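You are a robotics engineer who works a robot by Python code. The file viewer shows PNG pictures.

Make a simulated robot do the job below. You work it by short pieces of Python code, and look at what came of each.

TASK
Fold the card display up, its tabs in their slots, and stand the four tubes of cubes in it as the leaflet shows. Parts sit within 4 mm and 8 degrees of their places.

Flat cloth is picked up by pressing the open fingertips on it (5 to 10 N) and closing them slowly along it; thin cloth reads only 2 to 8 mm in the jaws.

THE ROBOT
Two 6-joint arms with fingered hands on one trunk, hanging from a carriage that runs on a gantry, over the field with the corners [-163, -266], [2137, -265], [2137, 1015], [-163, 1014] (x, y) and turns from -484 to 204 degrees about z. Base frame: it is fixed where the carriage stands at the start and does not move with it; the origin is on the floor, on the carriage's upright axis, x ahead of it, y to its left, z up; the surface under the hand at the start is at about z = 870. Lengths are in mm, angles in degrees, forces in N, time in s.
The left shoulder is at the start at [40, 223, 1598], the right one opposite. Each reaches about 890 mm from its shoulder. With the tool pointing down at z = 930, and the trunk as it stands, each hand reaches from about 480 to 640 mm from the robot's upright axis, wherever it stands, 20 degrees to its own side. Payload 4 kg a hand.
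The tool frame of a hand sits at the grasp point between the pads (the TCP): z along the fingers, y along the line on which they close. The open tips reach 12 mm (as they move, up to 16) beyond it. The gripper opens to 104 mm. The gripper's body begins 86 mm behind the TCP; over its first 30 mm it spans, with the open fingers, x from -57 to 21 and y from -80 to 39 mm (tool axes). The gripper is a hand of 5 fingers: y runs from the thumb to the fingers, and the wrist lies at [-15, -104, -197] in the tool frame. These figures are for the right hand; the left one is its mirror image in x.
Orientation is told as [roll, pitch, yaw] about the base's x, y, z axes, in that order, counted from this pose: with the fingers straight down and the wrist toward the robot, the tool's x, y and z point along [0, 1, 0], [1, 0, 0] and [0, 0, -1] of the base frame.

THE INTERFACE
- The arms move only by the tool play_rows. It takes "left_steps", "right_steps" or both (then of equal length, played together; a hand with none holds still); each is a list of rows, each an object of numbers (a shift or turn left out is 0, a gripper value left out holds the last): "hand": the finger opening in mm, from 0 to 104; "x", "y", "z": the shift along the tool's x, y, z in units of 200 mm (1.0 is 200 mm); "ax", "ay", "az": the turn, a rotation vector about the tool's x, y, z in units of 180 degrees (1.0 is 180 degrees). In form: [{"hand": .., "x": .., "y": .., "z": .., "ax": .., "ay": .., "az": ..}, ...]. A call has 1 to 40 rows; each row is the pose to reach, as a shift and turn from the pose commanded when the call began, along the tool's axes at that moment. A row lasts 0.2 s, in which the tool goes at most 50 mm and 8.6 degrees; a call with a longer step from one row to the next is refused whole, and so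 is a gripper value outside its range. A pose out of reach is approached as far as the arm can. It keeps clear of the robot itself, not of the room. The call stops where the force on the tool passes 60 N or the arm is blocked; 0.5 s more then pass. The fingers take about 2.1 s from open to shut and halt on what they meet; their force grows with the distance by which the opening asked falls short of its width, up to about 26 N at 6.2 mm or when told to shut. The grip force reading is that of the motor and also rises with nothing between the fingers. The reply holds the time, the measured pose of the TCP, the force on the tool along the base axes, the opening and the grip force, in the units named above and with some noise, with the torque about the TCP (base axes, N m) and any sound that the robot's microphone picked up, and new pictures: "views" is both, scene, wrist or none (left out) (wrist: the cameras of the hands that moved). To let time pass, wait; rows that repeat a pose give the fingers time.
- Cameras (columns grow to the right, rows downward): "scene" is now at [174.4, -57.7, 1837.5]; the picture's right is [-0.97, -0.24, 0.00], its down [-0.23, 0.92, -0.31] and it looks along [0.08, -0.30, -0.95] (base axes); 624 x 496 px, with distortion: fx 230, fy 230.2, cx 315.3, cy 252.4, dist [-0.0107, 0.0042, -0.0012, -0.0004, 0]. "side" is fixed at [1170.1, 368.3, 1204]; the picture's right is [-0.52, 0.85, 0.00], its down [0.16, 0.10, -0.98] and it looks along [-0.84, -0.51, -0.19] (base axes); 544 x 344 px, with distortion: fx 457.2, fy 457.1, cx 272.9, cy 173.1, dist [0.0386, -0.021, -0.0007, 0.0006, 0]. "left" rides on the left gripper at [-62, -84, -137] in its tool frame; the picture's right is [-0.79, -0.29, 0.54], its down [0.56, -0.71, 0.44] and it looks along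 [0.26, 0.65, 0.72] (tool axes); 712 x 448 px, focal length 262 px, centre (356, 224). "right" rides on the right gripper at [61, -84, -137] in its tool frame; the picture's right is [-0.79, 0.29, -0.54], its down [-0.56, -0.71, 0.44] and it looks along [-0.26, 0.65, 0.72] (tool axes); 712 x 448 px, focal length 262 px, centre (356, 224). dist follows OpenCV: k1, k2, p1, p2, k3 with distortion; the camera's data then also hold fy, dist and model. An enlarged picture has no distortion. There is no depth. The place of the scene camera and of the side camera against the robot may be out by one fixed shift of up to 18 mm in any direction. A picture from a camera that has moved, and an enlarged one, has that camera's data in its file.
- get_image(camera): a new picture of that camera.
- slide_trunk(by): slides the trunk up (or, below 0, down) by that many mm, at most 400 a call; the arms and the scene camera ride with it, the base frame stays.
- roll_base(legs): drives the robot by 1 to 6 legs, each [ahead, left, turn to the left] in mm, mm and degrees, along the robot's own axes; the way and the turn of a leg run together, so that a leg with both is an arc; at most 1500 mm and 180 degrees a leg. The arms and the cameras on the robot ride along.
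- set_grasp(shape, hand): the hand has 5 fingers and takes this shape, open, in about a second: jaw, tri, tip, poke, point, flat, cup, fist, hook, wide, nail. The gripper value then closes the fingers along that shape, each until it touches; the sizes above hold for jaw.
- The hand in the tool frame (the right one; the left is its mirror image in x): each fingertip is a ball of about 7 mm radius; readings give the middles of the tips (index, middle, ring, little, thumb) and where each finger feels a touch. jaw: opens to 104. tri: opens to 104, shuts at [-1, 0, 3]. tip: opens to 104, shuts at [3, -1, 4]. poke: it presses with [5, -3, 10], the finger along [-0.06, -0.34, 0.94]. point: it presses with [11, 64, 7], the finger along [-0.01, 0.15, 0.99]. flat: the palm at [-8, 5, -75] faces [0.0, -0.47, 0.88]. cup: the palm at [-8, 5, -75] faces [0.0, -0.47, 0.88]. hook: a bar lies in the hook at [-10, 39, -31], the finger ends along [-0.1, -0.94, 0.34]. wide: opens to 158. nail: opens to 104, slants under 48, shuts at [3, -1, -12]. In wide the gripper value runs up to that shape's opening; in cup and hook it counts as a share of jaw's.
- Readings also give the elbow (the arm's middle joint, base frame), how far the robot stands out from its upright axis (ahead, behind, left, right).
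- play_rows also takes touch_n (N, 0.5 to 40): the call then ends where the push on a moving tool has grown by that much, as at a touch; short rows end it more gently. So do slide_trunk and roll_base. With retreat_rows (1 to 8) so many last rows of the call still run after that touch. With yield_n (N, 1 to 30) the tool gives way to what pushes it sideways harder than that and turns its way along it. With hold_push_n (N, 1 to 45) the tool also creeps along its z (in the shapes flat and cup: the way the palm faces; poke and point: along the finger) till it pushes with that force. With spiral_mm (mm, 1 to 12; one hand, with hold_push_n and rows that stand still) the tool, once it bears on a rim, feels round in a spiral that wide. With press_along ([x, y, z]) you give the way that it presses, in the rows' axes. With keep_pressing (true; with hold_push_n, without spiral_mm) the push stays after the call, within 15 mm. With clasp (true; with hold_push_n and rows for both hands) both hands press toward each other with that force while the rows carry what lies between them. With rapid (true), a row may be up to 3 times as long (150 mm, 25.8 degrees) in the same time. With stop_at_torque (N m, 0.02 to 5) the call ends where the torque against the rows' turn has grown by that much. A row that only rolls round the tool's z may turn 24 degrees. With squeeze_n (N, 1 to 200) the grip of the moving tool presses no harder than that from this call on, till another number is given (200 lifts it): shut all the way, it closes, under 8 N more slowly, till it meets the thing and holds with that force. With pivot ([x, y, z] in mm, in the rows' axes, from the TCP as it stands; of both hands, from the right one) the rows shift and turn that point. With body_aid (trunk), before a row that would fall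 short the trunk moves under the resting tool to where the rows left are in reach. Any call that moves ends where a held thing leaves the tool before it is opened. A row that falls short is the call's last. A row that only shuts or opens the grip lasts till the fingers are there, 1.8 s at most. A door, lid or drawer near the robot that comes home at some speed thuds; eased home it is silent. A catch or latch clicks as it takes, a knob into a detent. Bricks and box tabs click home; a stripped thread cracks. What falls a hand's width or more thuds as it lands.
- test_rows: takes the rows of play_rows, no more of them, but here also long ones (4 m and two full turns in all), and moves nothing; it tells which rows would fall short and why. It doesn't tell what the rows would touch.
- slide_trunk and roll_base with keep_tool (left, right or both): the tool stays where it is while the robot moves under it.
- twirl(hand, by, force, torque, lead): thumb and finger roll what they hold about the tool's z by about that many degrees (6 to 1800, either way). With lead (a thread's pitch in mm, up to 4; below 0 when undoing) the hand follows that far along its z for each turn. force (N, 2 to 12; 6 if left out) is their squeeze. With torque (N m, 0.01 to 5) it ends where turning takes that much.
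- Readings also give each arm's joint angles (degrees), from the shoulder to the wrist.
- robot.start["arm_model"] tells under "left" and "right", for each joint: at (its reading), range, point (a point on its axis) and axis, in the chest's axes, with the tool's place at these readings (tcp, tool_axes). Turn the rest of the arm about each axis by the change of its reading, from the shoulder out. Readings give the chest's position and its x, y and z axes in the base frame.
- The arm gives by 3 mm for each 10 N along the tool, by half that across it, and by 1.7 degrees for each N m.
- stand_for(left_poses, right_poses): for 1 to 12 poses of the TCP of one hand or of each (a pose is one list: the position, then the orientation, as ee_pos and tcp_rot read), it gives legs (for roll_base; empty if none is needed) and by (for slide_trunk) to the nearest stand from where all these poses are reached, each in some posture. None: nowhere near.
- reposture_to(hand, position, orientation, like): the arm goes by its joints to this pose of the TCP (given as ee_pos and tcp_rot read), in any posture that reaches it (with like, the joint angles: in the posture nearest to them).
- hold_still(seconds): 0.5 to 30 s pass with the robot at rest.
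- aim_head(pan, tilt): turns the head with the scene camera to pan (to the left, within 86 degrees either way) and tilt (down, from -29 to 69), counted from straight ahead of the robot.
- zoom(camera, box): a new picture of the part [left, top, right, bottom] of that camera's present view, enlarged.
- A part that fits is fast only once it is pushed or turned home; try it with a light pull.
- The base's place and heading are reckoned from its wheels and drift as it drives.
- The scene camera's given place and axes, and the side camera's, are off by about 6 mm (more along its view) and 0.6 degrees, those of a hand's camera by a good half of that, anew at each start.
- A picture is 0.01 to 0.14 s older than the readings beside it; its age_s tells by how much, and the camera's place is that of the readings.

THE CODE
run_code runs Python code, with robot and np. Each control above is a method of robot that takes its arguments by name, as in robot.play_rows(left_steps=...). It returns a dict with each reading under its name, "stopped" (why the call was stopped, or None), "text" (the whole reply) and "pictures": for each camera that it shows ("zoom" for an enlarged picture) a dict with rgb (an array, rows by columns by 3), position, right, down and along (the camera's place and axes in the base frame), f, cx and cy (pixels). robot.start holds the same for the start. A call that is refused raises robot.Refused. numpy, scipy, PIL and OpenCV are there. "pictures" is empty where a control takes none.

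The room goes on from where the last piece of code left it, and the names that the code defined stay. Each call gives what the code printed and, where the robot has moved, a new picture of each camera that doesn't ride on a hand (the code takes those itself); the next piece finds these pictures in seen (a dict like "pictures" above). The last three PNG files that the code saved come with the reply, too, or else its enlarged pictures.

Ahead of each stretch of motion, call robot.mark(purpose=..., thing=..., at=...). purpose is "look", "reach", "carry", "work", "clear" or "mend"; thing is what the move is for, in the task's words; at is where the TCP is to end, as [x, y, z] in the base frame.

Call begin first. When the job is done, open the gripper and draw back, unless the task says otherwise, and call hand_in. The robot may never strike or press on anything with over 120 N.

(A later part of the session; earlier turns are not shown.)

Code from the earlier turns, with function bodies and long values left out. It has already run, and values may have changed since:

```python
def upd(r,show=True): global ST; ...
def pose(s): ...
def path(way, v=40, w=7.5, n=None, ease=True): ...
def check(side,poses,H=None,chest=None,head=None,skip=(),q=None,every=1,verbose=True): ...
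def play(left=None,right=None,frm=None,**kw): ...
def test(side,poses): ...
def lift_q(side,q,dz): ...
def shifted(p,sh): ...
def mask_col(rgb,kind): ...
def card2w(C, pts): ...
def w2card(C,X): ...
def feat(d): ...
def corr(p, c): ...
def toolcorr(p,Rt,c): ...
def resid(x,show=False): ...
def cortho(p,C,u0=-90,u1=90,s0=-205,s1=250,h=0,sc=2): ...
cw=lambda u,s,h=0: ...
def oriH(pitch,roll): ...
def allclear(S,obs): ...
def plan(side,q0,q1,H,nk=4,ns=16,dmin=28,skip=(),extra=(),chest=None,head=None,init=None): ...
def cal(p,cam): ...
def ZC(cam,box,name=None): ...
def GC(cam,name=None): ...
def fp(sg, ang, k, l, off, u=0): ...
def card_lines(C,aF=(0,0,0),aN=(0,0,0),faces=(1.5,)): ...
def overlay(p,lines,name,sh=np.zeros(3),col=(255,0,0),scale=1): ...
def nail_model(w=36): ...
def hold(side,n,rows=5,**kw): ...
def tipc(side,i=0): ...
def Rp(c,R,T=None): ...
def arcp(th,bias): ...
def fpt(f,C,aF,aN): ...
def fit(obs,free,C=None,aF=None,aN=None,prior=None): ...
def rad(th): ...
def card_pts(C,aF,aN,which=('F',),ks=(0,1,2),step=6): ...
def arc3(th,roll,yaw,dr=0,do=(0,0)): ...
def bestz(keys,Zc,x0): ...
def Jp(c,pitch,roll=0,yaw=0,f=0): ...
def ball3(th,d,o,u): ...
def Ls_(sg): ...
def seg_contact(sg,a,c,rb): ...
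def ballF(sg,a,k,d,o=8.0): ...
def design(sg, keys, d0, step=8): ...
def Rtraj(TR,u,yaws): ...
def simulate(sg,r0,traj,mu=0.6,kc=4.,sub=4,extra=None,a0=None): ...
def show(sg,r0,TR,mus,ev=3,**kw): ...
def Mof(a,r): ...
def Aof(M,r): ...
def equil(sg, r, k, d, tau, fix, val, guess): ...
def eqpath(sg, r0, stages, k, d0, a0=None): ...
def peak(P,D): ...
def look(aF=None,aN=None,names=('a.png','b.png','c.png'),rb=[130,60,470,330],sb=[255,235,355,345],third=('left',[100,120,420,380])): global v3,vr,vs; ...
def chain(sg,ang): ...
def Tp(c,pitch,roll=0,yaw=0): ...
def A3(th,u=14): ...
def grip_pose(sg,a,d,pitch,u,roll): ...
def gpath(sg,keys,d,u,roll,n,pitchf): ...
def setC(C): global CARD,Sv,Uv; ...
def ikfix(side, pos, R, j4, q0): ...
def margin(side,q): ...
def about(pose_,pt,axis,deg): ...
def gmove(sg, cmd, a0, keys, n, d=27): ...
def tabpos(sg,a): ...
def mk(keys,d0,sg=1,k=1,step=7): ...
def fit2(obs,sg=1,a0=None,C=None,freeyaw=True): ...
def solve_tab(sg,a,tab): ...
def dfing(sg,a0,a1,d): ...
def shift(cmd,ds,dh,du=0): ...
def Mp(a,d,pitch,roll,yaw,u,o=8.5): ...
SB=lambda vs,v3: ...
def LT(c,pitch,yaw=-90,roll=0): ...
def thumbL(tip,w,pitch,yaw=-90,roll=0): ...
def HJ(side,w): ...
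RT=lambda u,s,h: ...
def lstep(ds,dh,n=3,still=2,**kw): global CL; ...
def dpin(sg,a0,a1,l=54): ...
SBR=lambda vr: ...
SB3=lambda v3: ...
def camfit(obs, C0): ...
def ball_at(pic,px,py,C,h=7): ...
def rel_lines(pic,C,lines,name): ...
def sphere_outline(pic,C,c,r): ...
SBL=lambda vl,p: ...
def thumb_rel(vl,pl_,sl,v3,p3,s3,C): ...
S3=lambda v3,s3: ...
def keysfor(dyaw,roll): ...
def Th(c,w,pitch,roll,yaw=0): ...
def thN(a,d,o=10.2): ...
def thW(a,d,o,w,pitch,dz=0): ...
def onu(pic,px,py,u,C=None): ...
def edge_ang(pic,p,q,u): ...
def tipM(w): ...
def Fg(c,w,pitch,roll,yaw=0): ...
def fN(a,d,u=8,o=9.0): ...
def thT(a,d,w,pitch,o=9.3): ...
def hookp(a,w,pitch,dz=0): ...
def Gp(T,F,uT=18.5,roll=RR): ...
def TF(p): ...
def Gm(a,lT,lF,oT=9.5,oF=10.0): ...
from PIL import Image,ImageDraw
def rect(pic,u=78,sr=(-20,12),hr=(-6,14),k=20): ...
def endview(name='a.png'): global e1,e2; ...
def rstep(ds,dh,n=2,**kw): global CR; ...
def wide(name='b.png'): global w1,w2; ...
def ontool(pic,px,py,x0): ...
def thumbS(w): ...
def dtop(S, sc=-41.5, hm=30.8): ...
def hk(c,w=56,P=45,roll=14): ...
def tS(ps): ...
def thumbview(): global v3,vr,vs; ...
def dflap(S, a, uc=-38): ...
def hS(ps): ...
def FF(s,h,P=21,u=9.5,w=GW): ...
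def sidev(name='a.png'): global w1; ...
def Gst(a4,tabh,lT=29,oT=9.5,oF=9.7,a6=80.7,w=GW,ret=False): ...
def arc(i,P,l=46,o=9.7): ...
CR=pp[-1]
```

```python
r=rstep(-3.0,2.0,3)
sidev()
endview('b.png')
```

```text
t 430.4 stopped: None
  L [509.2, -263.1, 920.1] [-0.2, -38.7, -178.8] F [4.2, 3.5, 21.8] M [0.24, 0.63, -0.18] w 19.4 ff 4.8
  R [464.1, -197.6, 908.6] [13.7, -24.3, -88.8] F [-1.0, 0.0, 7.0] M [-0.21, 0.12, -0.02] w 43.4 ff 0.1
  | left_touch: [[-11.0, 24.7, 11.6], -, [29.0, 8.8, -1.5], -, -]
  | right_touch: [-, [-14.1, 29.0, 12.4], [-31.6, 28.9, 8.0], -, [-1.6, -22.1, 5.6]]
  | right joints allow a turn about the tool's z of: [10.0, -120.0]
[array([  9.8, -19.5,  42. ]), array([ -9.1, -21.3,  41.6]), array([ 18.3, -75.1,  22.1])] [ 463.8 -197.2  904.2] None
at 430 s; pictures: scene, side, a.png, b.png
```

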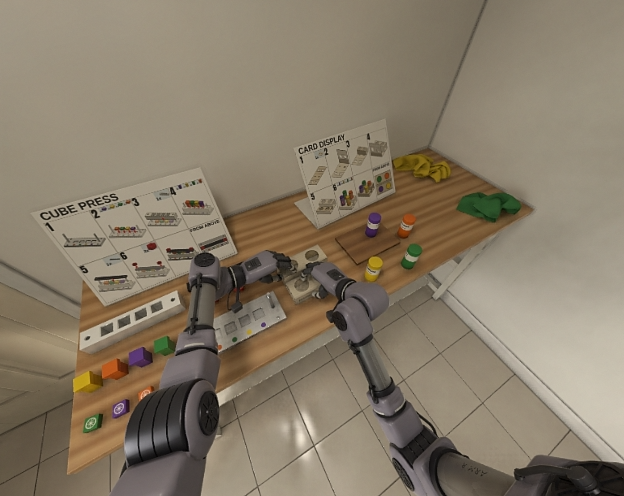

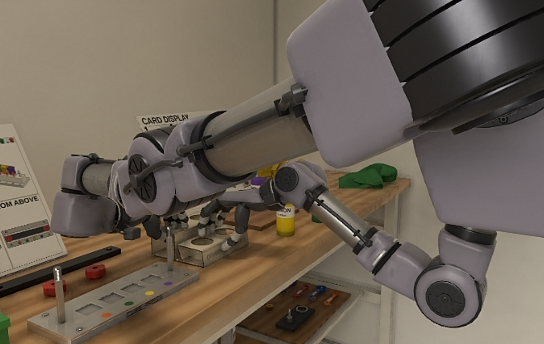

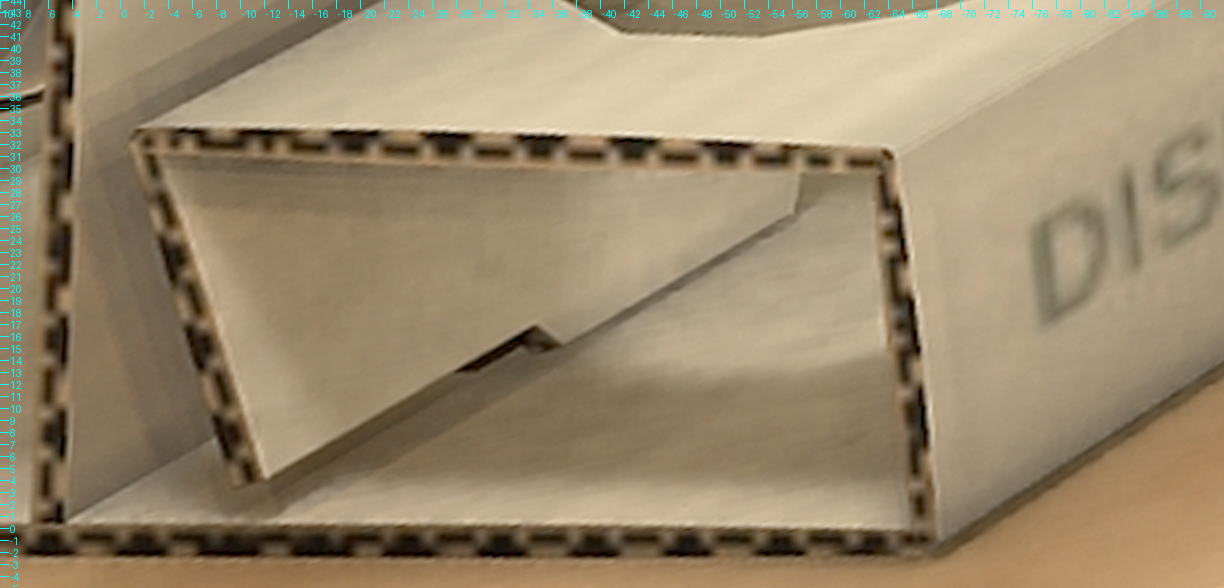

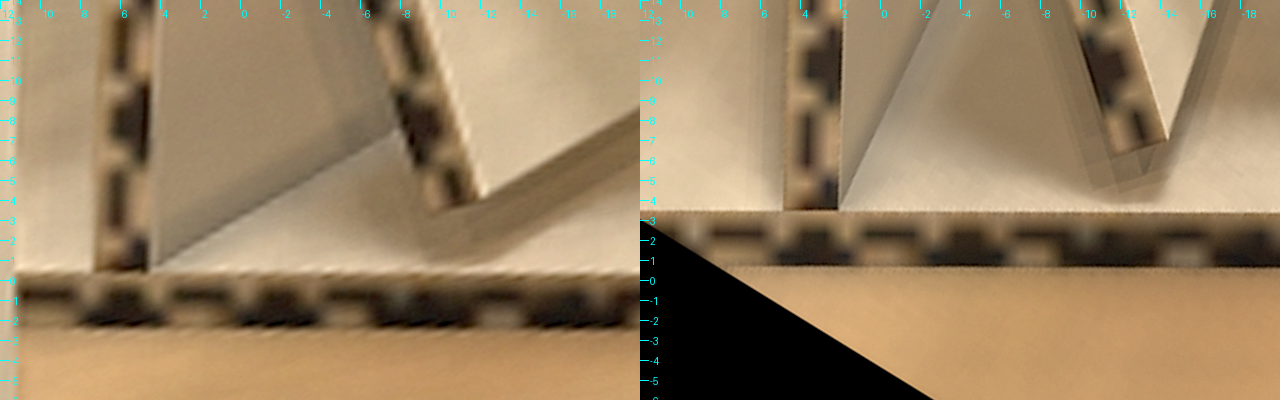

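```python
r=rstep(-4.5,0.0,4)
sidev()
endview('b.png')
```

```text
t 431.7 stopped: None
  L [509.7, -263.5, 921.5] [-0.2, -38.7, -178.8] F [3.5, 4.1, 21.9] M [0.17, 0.64, -0.2] w 19.4 ff 4.5
  R [462.5, -194.0, 907.8] [13.6, -24.5, -88.8] F [-0.6, -1.4, 6.3] M [-0.19, 0.13, -0.01] w 43.0 ff 0.1
  | left_touch: [[-11.7, 24.4, 12.7], -, [28.3, 8.1, -2.2], -, -]
  | right_touch: [-, [-13.5, 28.4, 11.9], [-31.8, 29.0, 8.3], -, -]
  | right joints allow a turn about the tool's z of: [10.0, -120.0]
[array([  7.7, -24.9,  40.2]), array([-10.6, -25. ,  41. ]), array([ 17.6, -79.8,  19.5])] [ 463.7 -192.7  904.2] None
at 432 s; pictures: scene, side, a.png, b.png
```

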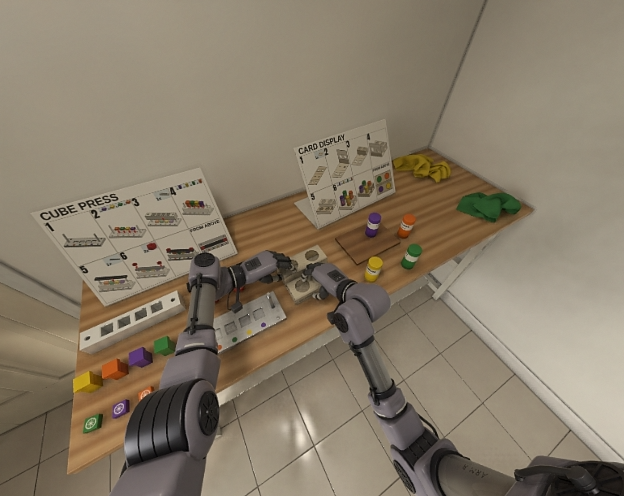

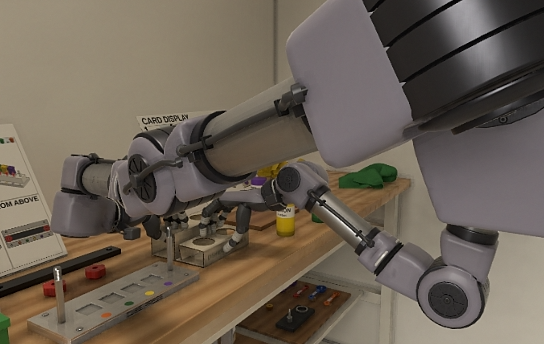

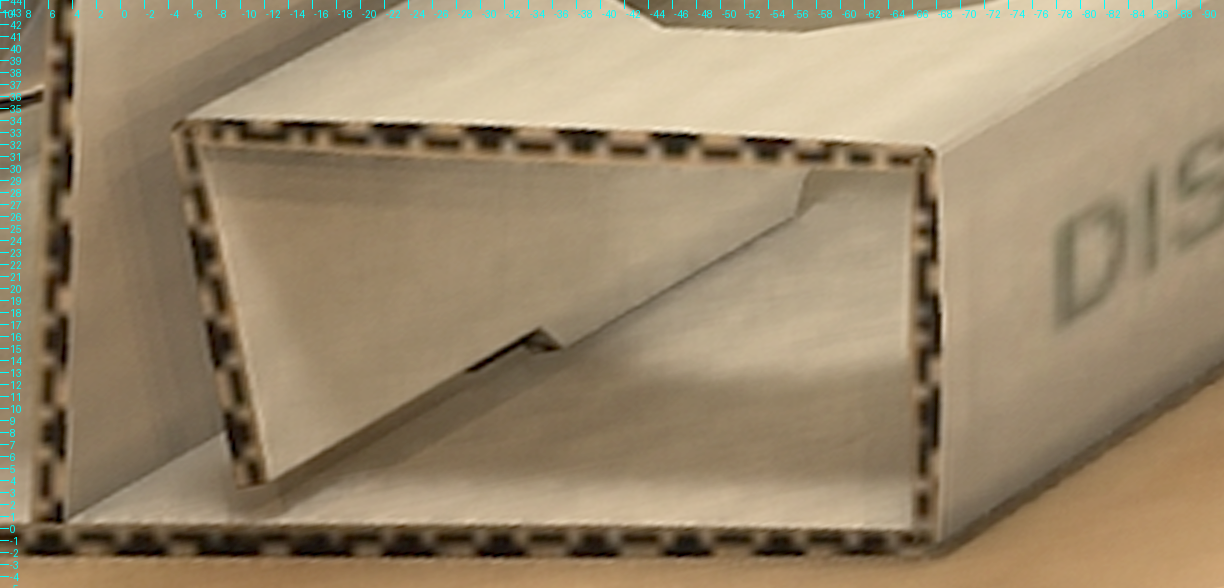

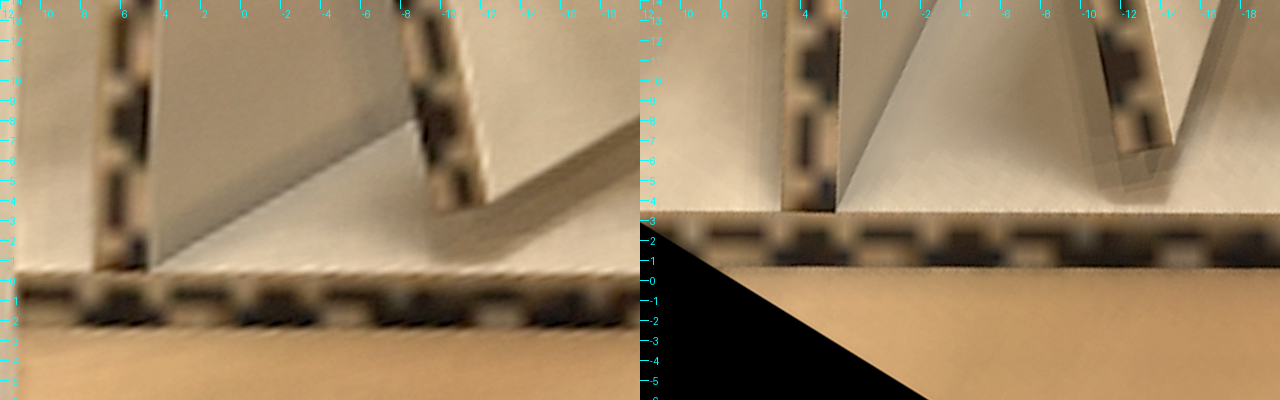

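```python
r=rstep(0.7,2.0,3)
sidev()
endview('b.png')
```

```text
t 433.0 stopped: None
  L [509.7, -263.5, 921.5] [-0.2, -38.7, -178.8] F [4.1, 3.1, 22.0] M [0.2, 0.64, -0.16] w 19.4 ff 4.8
  R [463.7, -193.4, 909.7] [13.7, -24.2, -88.5] F [-0.4, -1.1, 3.3] M [-0.15, 0.06, -0.03] w 42.7 ff 0.1
  | left_touch: [[-10.8, 24.6, 11.5], -, [28.8, 7.2, -2.9], -, -]
  | right_touch: [-, [-13.7, 25.8, 11.7], [-31.8, 27.6, 7.9], -, -]
  | right joints allow a turn about the tool's z of: [10.0, -120.0]
[array([  9.8, -26.4,  42.9]), array([ -8.4, -26.5,  42.1]), array([ 19.3, -80.5,  21. ])] [ 463.7 -193.4  906.2] None
at 433 s; pictures: scene, side, a.png, b.png
```

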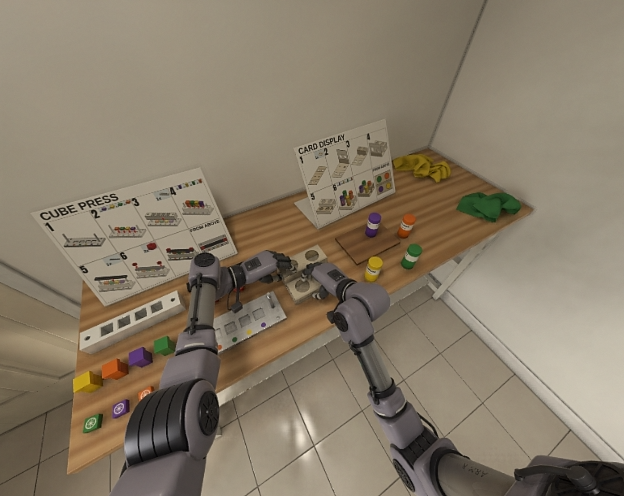

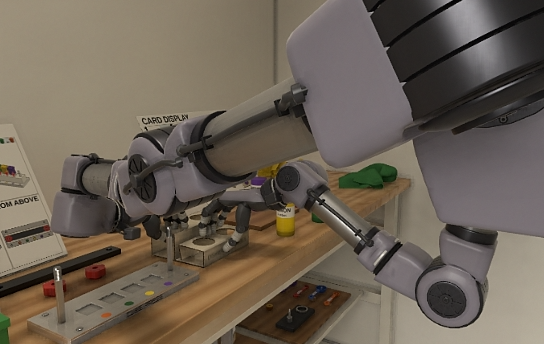

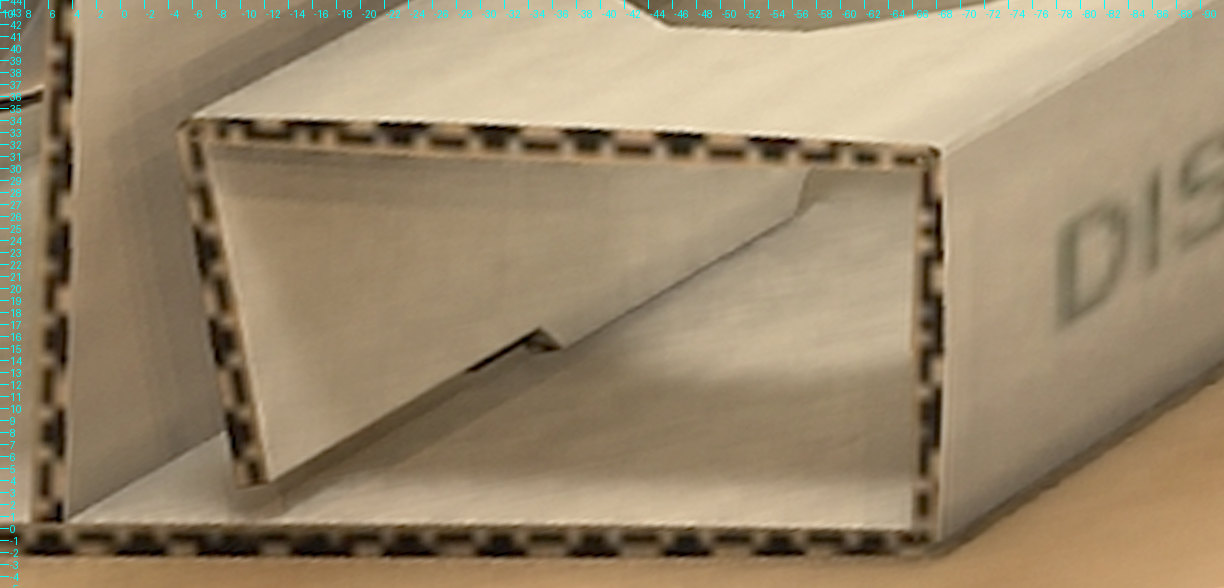

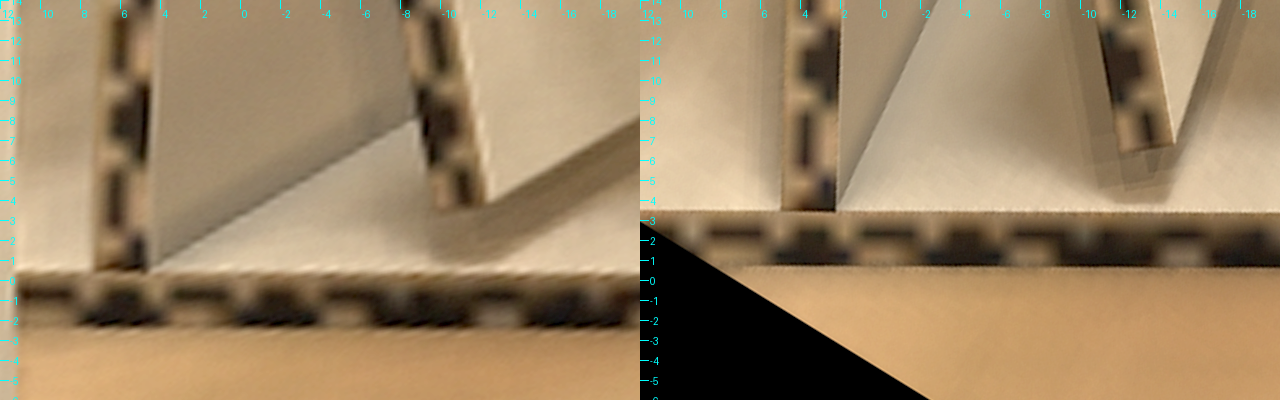

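```python
r=rstep(0.4,0.9,2)
sidev()
endview('b.png')
```

```text
t 433.9 stopped: None
  L [509.7, -263.5, 921.5] [-0.2, -38.7, -178.7] F [3.4, 2.9, 22.5] M [0.21, 0.63, -0.15] w 19.4 ff 4.6
  R [463.8, -193.3, 909.7] [13.7, -23.9, -88.9] F [-1.0, 0.1, 3.1] M [-0.11, 0.11, 0.0] w 42.6 ff 0.1
  | left_touch: [[-11.1, 24.9, 11.7], -, [28.6, 7.9, -2.2], -, -]
  | right_touch: [-, -, [-32.6, 27.9, 7.9], -, -]
  | right joints allow a turn about the tool's z of: [10.0, -120.0]
[array([  8.7, -25.6,  42.7]), array([ -9.1, -24.7,  42.6]), array([ 19.6, -80.7,  21.1])] [ 463.7 -193.8  907.1] None
at 434 s; pictures: scene, side, a.png, b.png
```

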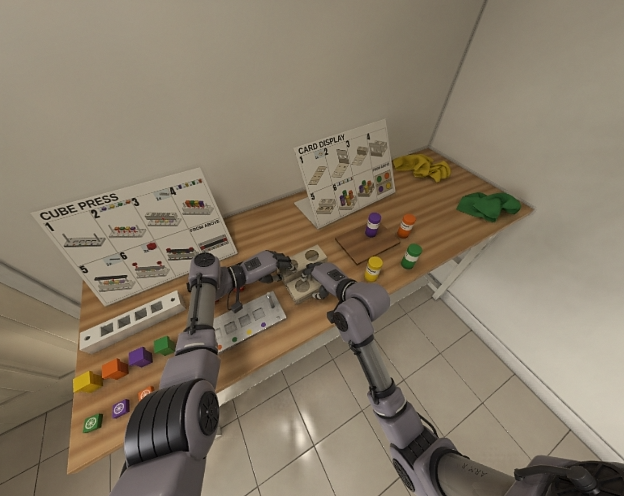

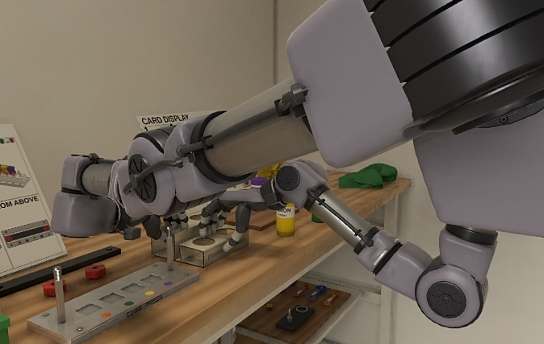

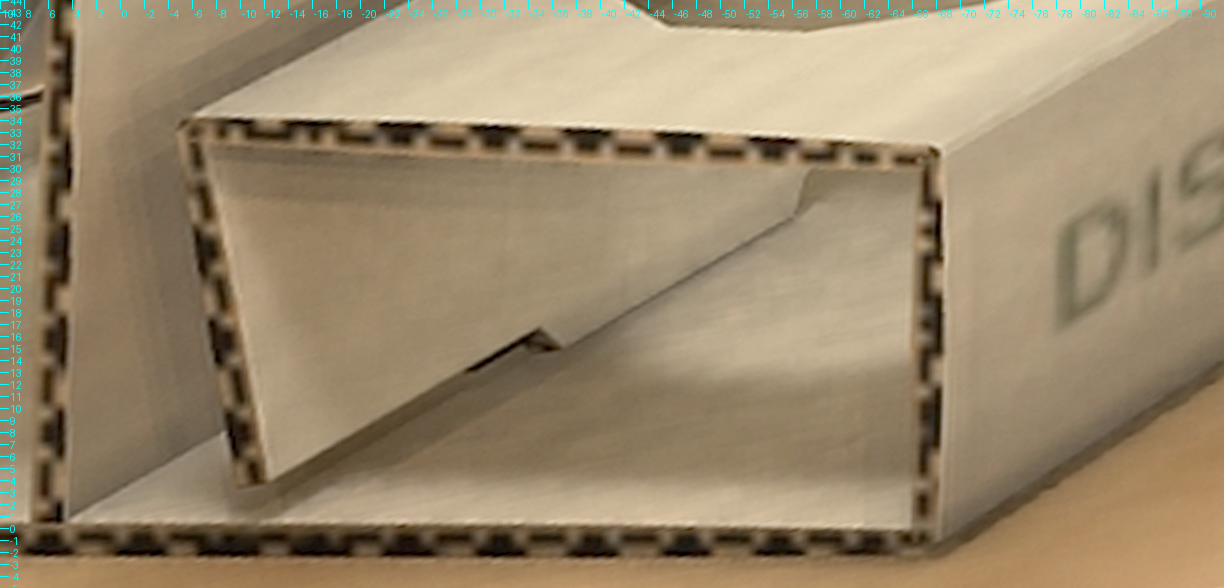

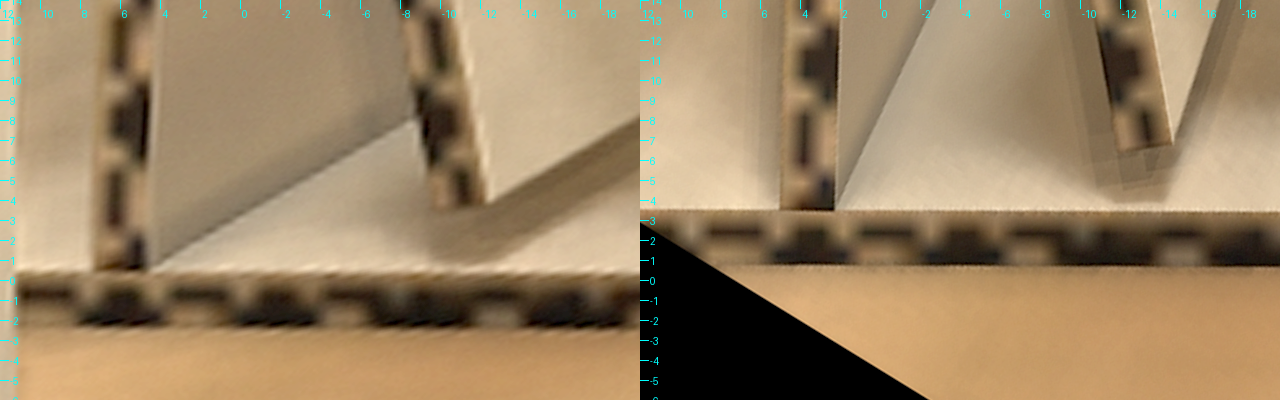

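```python
r=rstep(0.2,1.0,2)
sidev()
endview('b.png')
```

```text
t 434.7 stopped: None
  L [509.7, -263.5, 921.5] [-0.2, -38.7, -178.7] F [3.6, 2.4, 21.7] M [0.22, 0.64, -0.15] w 19.4 ff 4.7
  R [463.9, -193.1, 909.6] [13.7, -23.9, -88.8] F [-1.1, 1.1, 2.3] M [-0.07, 0.05, -0.07] w 42.9 ff 0.1
  | left_touch: [[-11.0, 25.0, 11.7], -, [28.4, 8.0, -1.1], -, -]
  | right_touch: [-, -, [-31.4, 28.2, 8.5], -, -]
  | right joints allow a turn about the tool's z of: [10.0, -120.0]
[array([  8.9, -25.7,  42.6]), array([ -8.9, -24.9,  42.5]), array([ 19.7, -80.9,  21. ])] [ 463.7 -194.   908.1] None
at 435 s; pictures: scene, side, a.png, b.png
```

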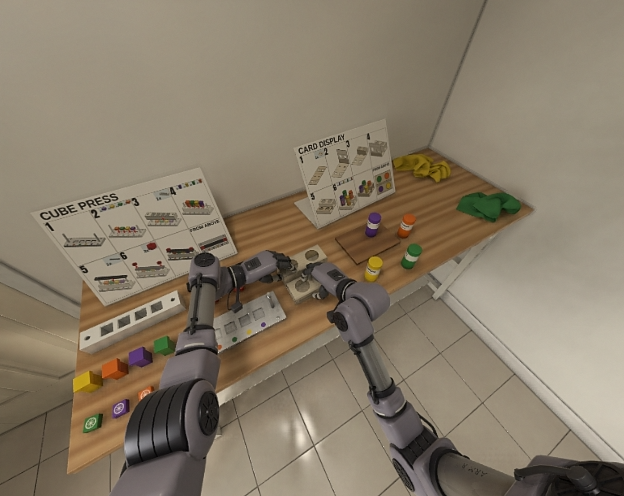

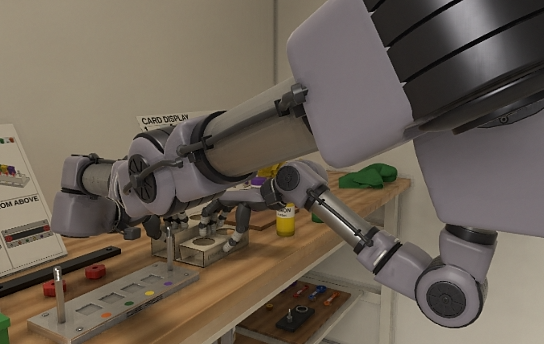

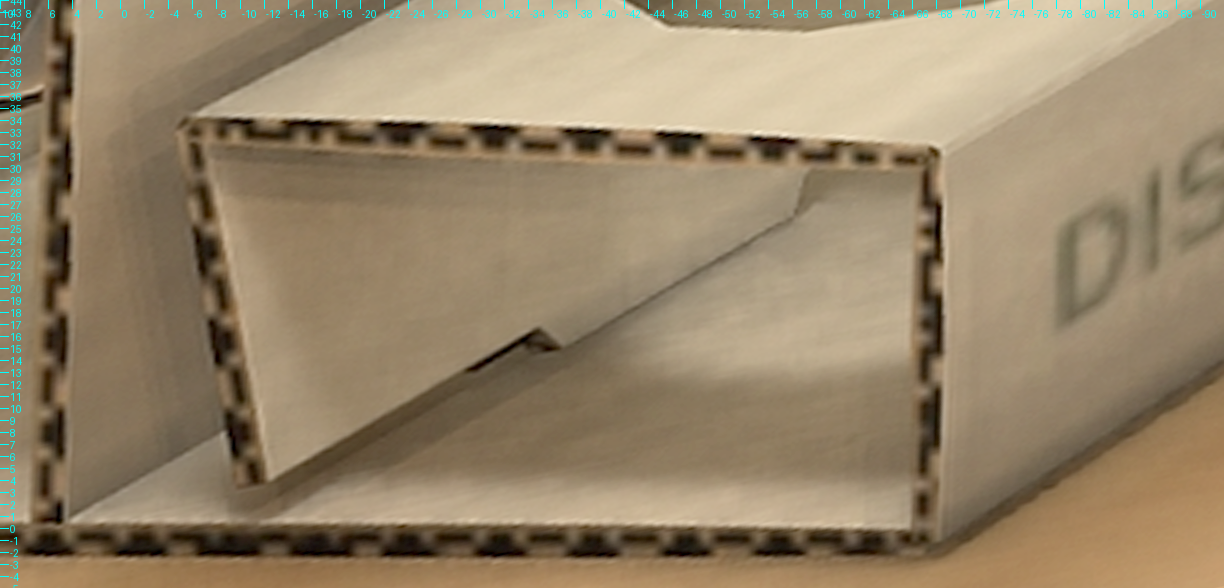

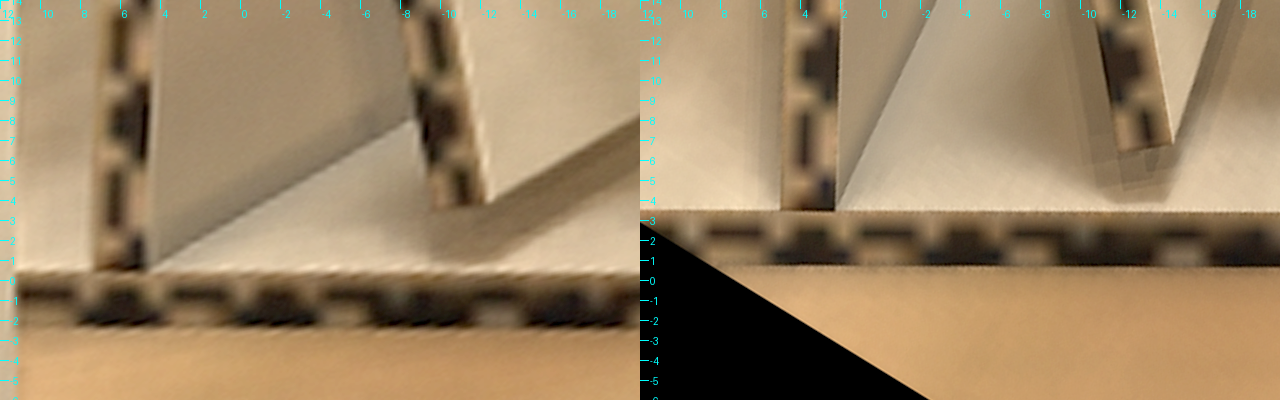

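```python
C0=CR;ps=[shift(C0,0.1,0.8)]*4
r=play(right=ps,frm={'right':C0[:2]});CR=ps[-1]
sidev()
endview('b.png')
```

```text
t 435.6 stopped: stopped in row 3 (left hand): the held thing left the tool; the commanded pose is now the measured one
  L [509.9, -263.5, 921.4] [-0.2, -38.7, -178.7] F [2.3, 1.7, 21.6] M [0.22, 0.63, -0.19] w 19.4 ff 5.2
  R [462.8, -193.0, 909.6] [13.9, -23.7, -88.6] F [0.4, 0.1, 2.0] M [-0.07, 0.04, -0.01] w 42.8 ff 0.1
  | left_mean force: [2.39, 2.6, 22.37]
  | left_touch: [[-11.8, 24.1, 12.3], -, [29.3, 8.1, -2.2], -, -]
  | right_mean force: [0.37, 0.74, 1.9]
  | right_touch: [-, -, [-32.3, 28.8, 7.4], -, -]
  | right joints allow a turn about the tool's z of: [10.0, -120.0]
  | stopped in row 3 (left hand): the held thing left the tool; the commanded pose is now the measured one
at 437 s; pictures: scene, side, a.png, b.png
```

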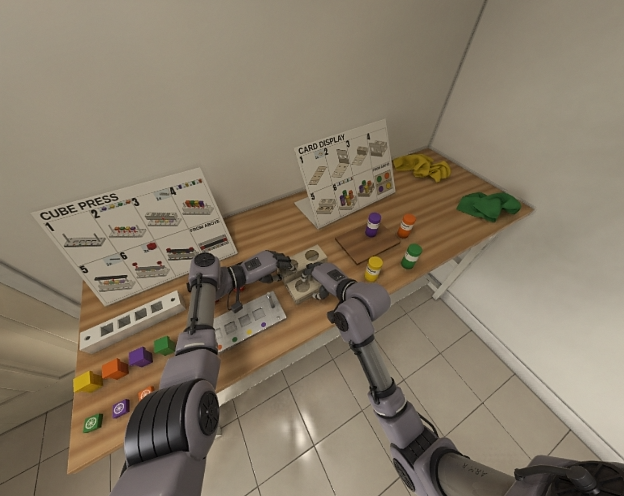

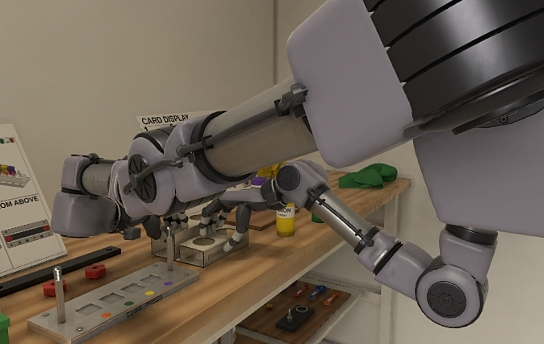

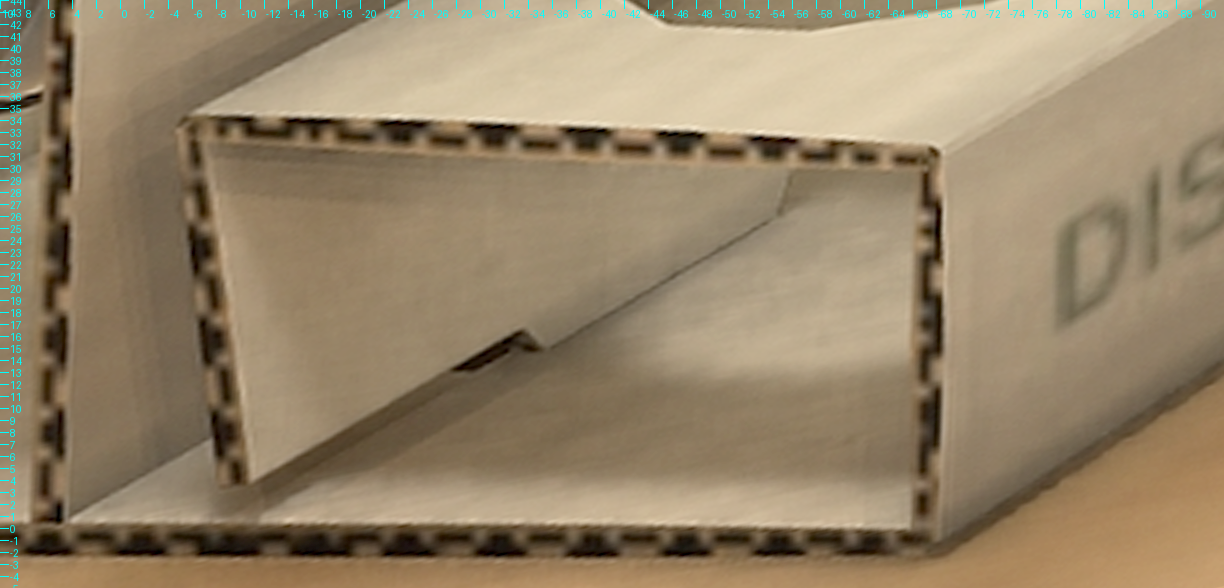

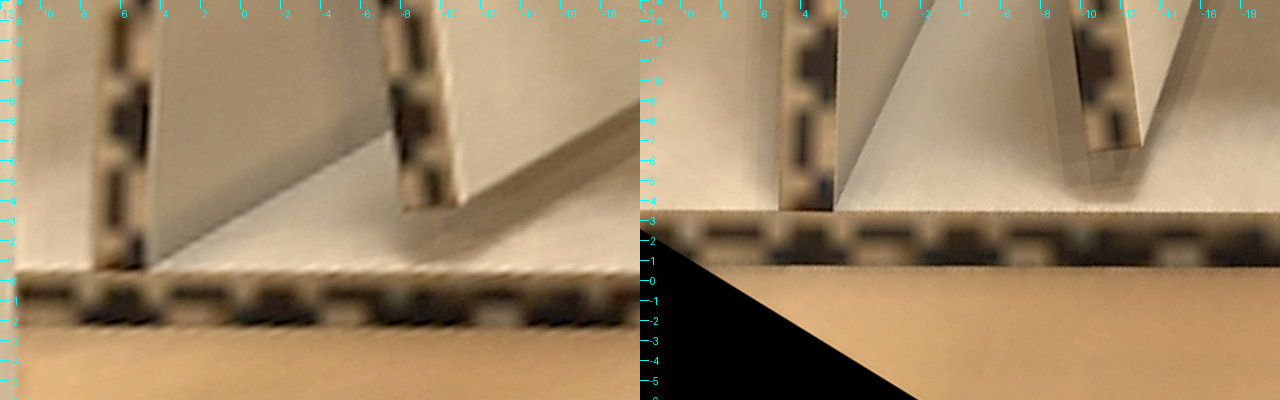

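```python
r=upd(robot.hold_still(seconds=1.0))
sidev()
endview('b.png')
```

```text
t 440.3 stopped: None
  L [509.8, -263.6, 921.4] [-0.2, -38.7, -178.6] F [3.6, 1.7, 21.5] M [0.22, 0.61, -0.14] w 19.4 ff 5.2
  R [462.5, -192.9, 909.9] [13.8, -23.8, -88.6] F [-1.0, 0.3, 2.9] M [-0.09, 0.09, -0.03] w 42.8 ff 0.0
  | left_mean force: [3.04, 2.07, 21.65]
  | left_touch: [[-10.6, 25.3, 11.7], -, [28.8, 8.2, -1.3], -, -]
  | right_mean force: [0.07, 0.8, 2.12]
  | right_touch: [-, -, [-32.4, 28.9, 7.9], -, -]
at 442 s; pictures: scene, side, a.png, b.png
```

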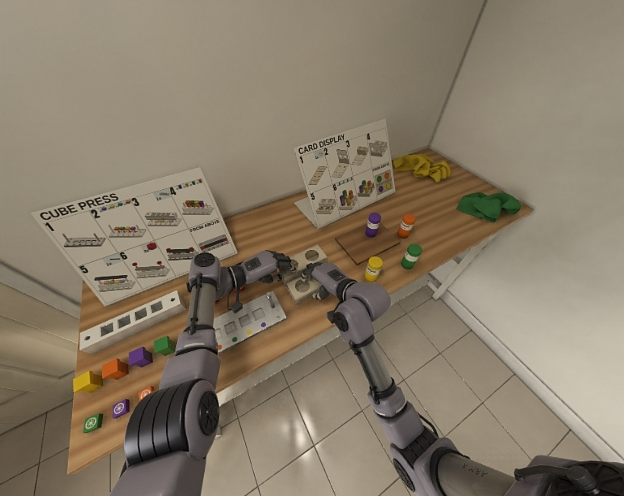

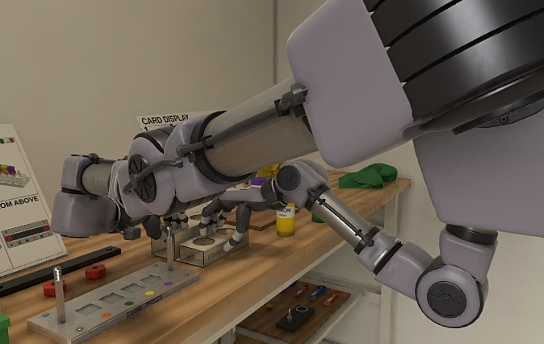

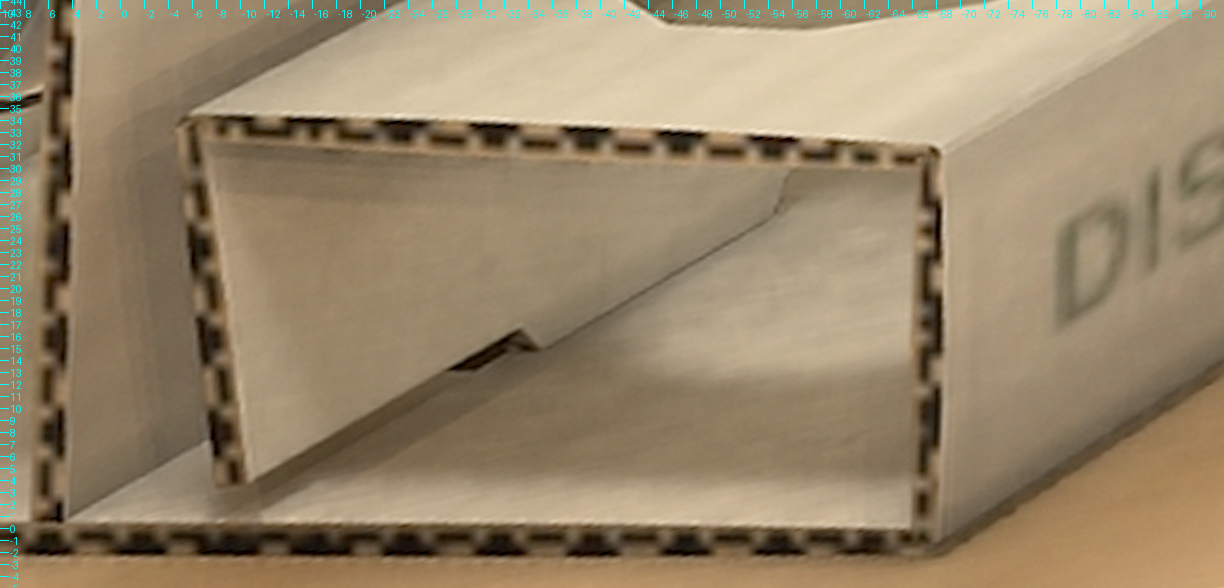

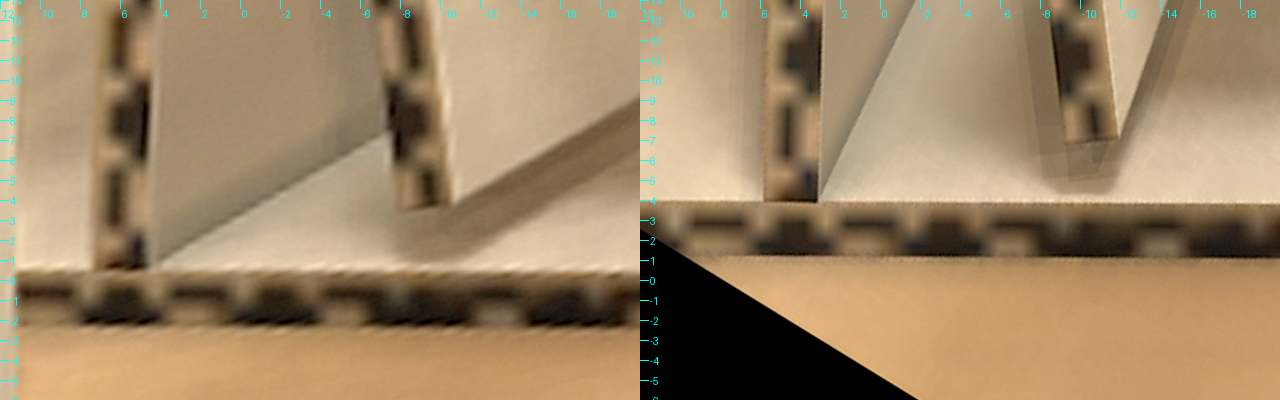

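```python
C0=CR;ps=[shift(C0,0.2,0.4)]*3
r=play(right=ps,frm={'right':C0[:2]});CR=ps[-1]
sidev()
endview('b.png')
```

```text
t 444.4 stopped: None
  L [509.8, -263.7, 921.4] [-0.2, -38.7, -178.6] F [2.6, 2.3, 21.7] M [0.19, 0.62, -0.12] w 19.4 ff 5.1
  R [462.7, -193.4, 910.1] [13.9, -23.7, -88.6] F [0.2, 1.0, 1.2] M [-0.01, -0.02, -0.03] w 42.8 ff 0.0
  | left_mean force: [3.06, 1.7, 21.78]
  | left_touch: [[-10.4, 24.8, 11.9], -, [29.2, 7.8, -2.0], -, -]
  | right_mean force: [0.33, 0.05, 0.16]
  | right_touch: [-, -, [-32.0, 29.9, 8.7], -, -]
  | right joints allow a turn about the tool's z of: [10.0, -120.0]
at 446 s; pictures: scene, side, a.png, b.png
```

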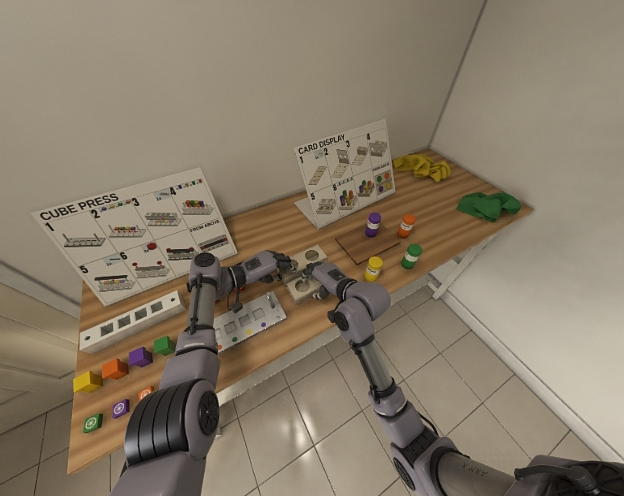

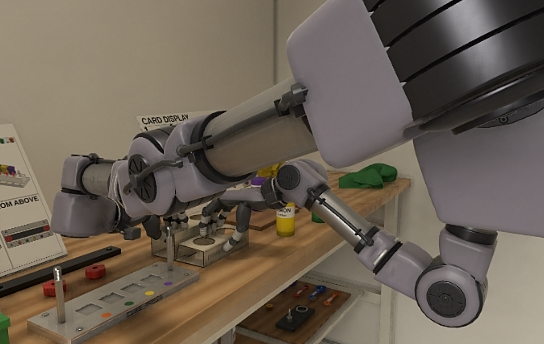

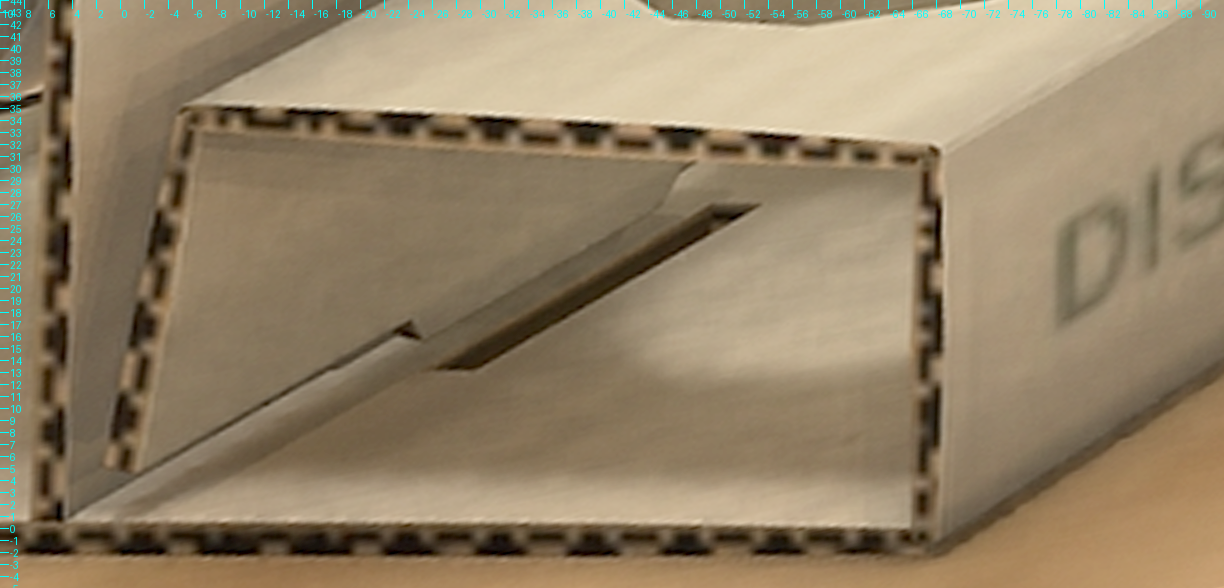

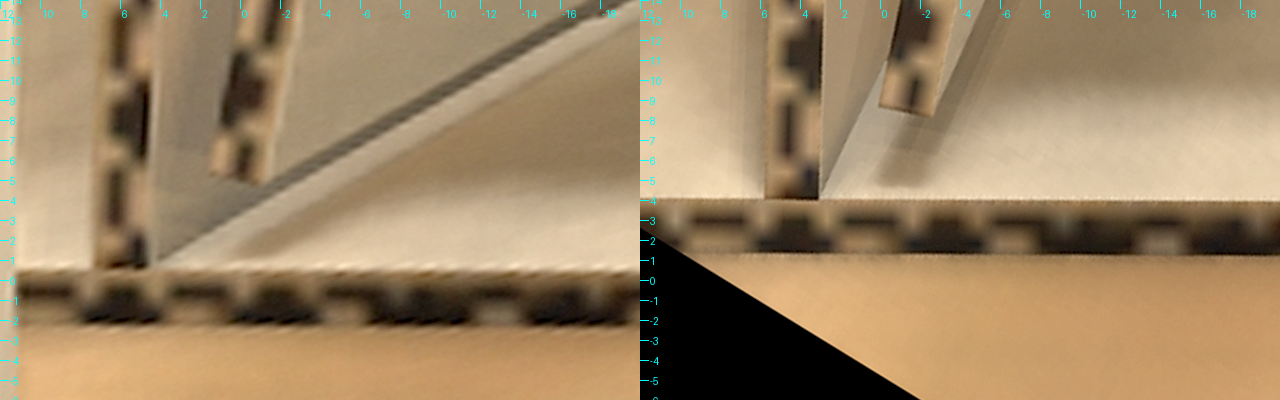

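```python
p,R=pose('right');CR=(p,R,None)
def FM(u,s,h,P=24): return FF(s,h,P,u+9.5,43)[:2]+(None,)
print(TF(CR[:2]+(43,)))
way=[CR,FM(-6,-27,49.5),FM(-22,-34,49),FM(-38,-42,43.8),FM(-38,-52.5,40.6),FM(-38,-60,39.2),FM(-38,-67.5,37.6)]
pp=path(way,v=6,w=3)
Ss,q=check('right',pp);t=test('right',pp);print(t[:60])
if 'every row' in t:
    robot.mark(purpose='mend',thing='low flap of the card display: draw it back by its hole',at=[float(v) for v in pp[-1][0]])
    r=play(right=pp+[pp[-1]],frm={'right':CR[:2]});CR=pp[-1]
    print([tipc('right',i).round(1) for i in range(5)])
    w1=ZC('side',[165,220,225,272])
    Image.fromarray(rect(w1,sr=(-96,10),hr=(-5,60),k=10)).save('a.png')
    v3=ZC('side',[165,205,270,280],'b.png')
```

```text
(array([ 17.7, -80.4,  22.8]), array([ -0.9, -25.7,  42.4]))
right n 14 ikerr 0.1 margin (np.float64(7.9), 'J1', 0) clear (14, 'table', 12) q end [ -4.   8. 125.  18. -59.   7.]
every row is in reach
right fingertips at the last pose, as 
t 451.7 stopped: None
  L [509.9, -263.8, 921.2] [-0.2, -38.7, -178.7] F [2.7, 2.1, 21.3] M [0.2, 0.6, -0.14] w 19.4 ff 4.7
  R [425.5, -151.3, 907.8] [13.9, -24.6, -88.6] F [-1.0, -0.5, 4.7] M [-0.14, 0.01, -0.04] w 43.6 ff 0.1
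  | left_touch: [[-11.0, 25.6, 11.8], -, [29.2, 9.1, -2.0], -, -]
  | right_touch: [-, [-8.9, 30.3, 12.1], -, -, -]
  | right joints allow a turn about the tool's z of: [30.0, -120.0]
[array([-11.1, -71.1,  44.1]), array([-27.8, -66.9,  42. ]), array([-46.2, -68.6,  40.8]), array([-69.8, -70.1,  46.6]), array([ -17.8, -123.4,   18.9])]
at 453 s; pictures: scene, side, a.png, b.png
```

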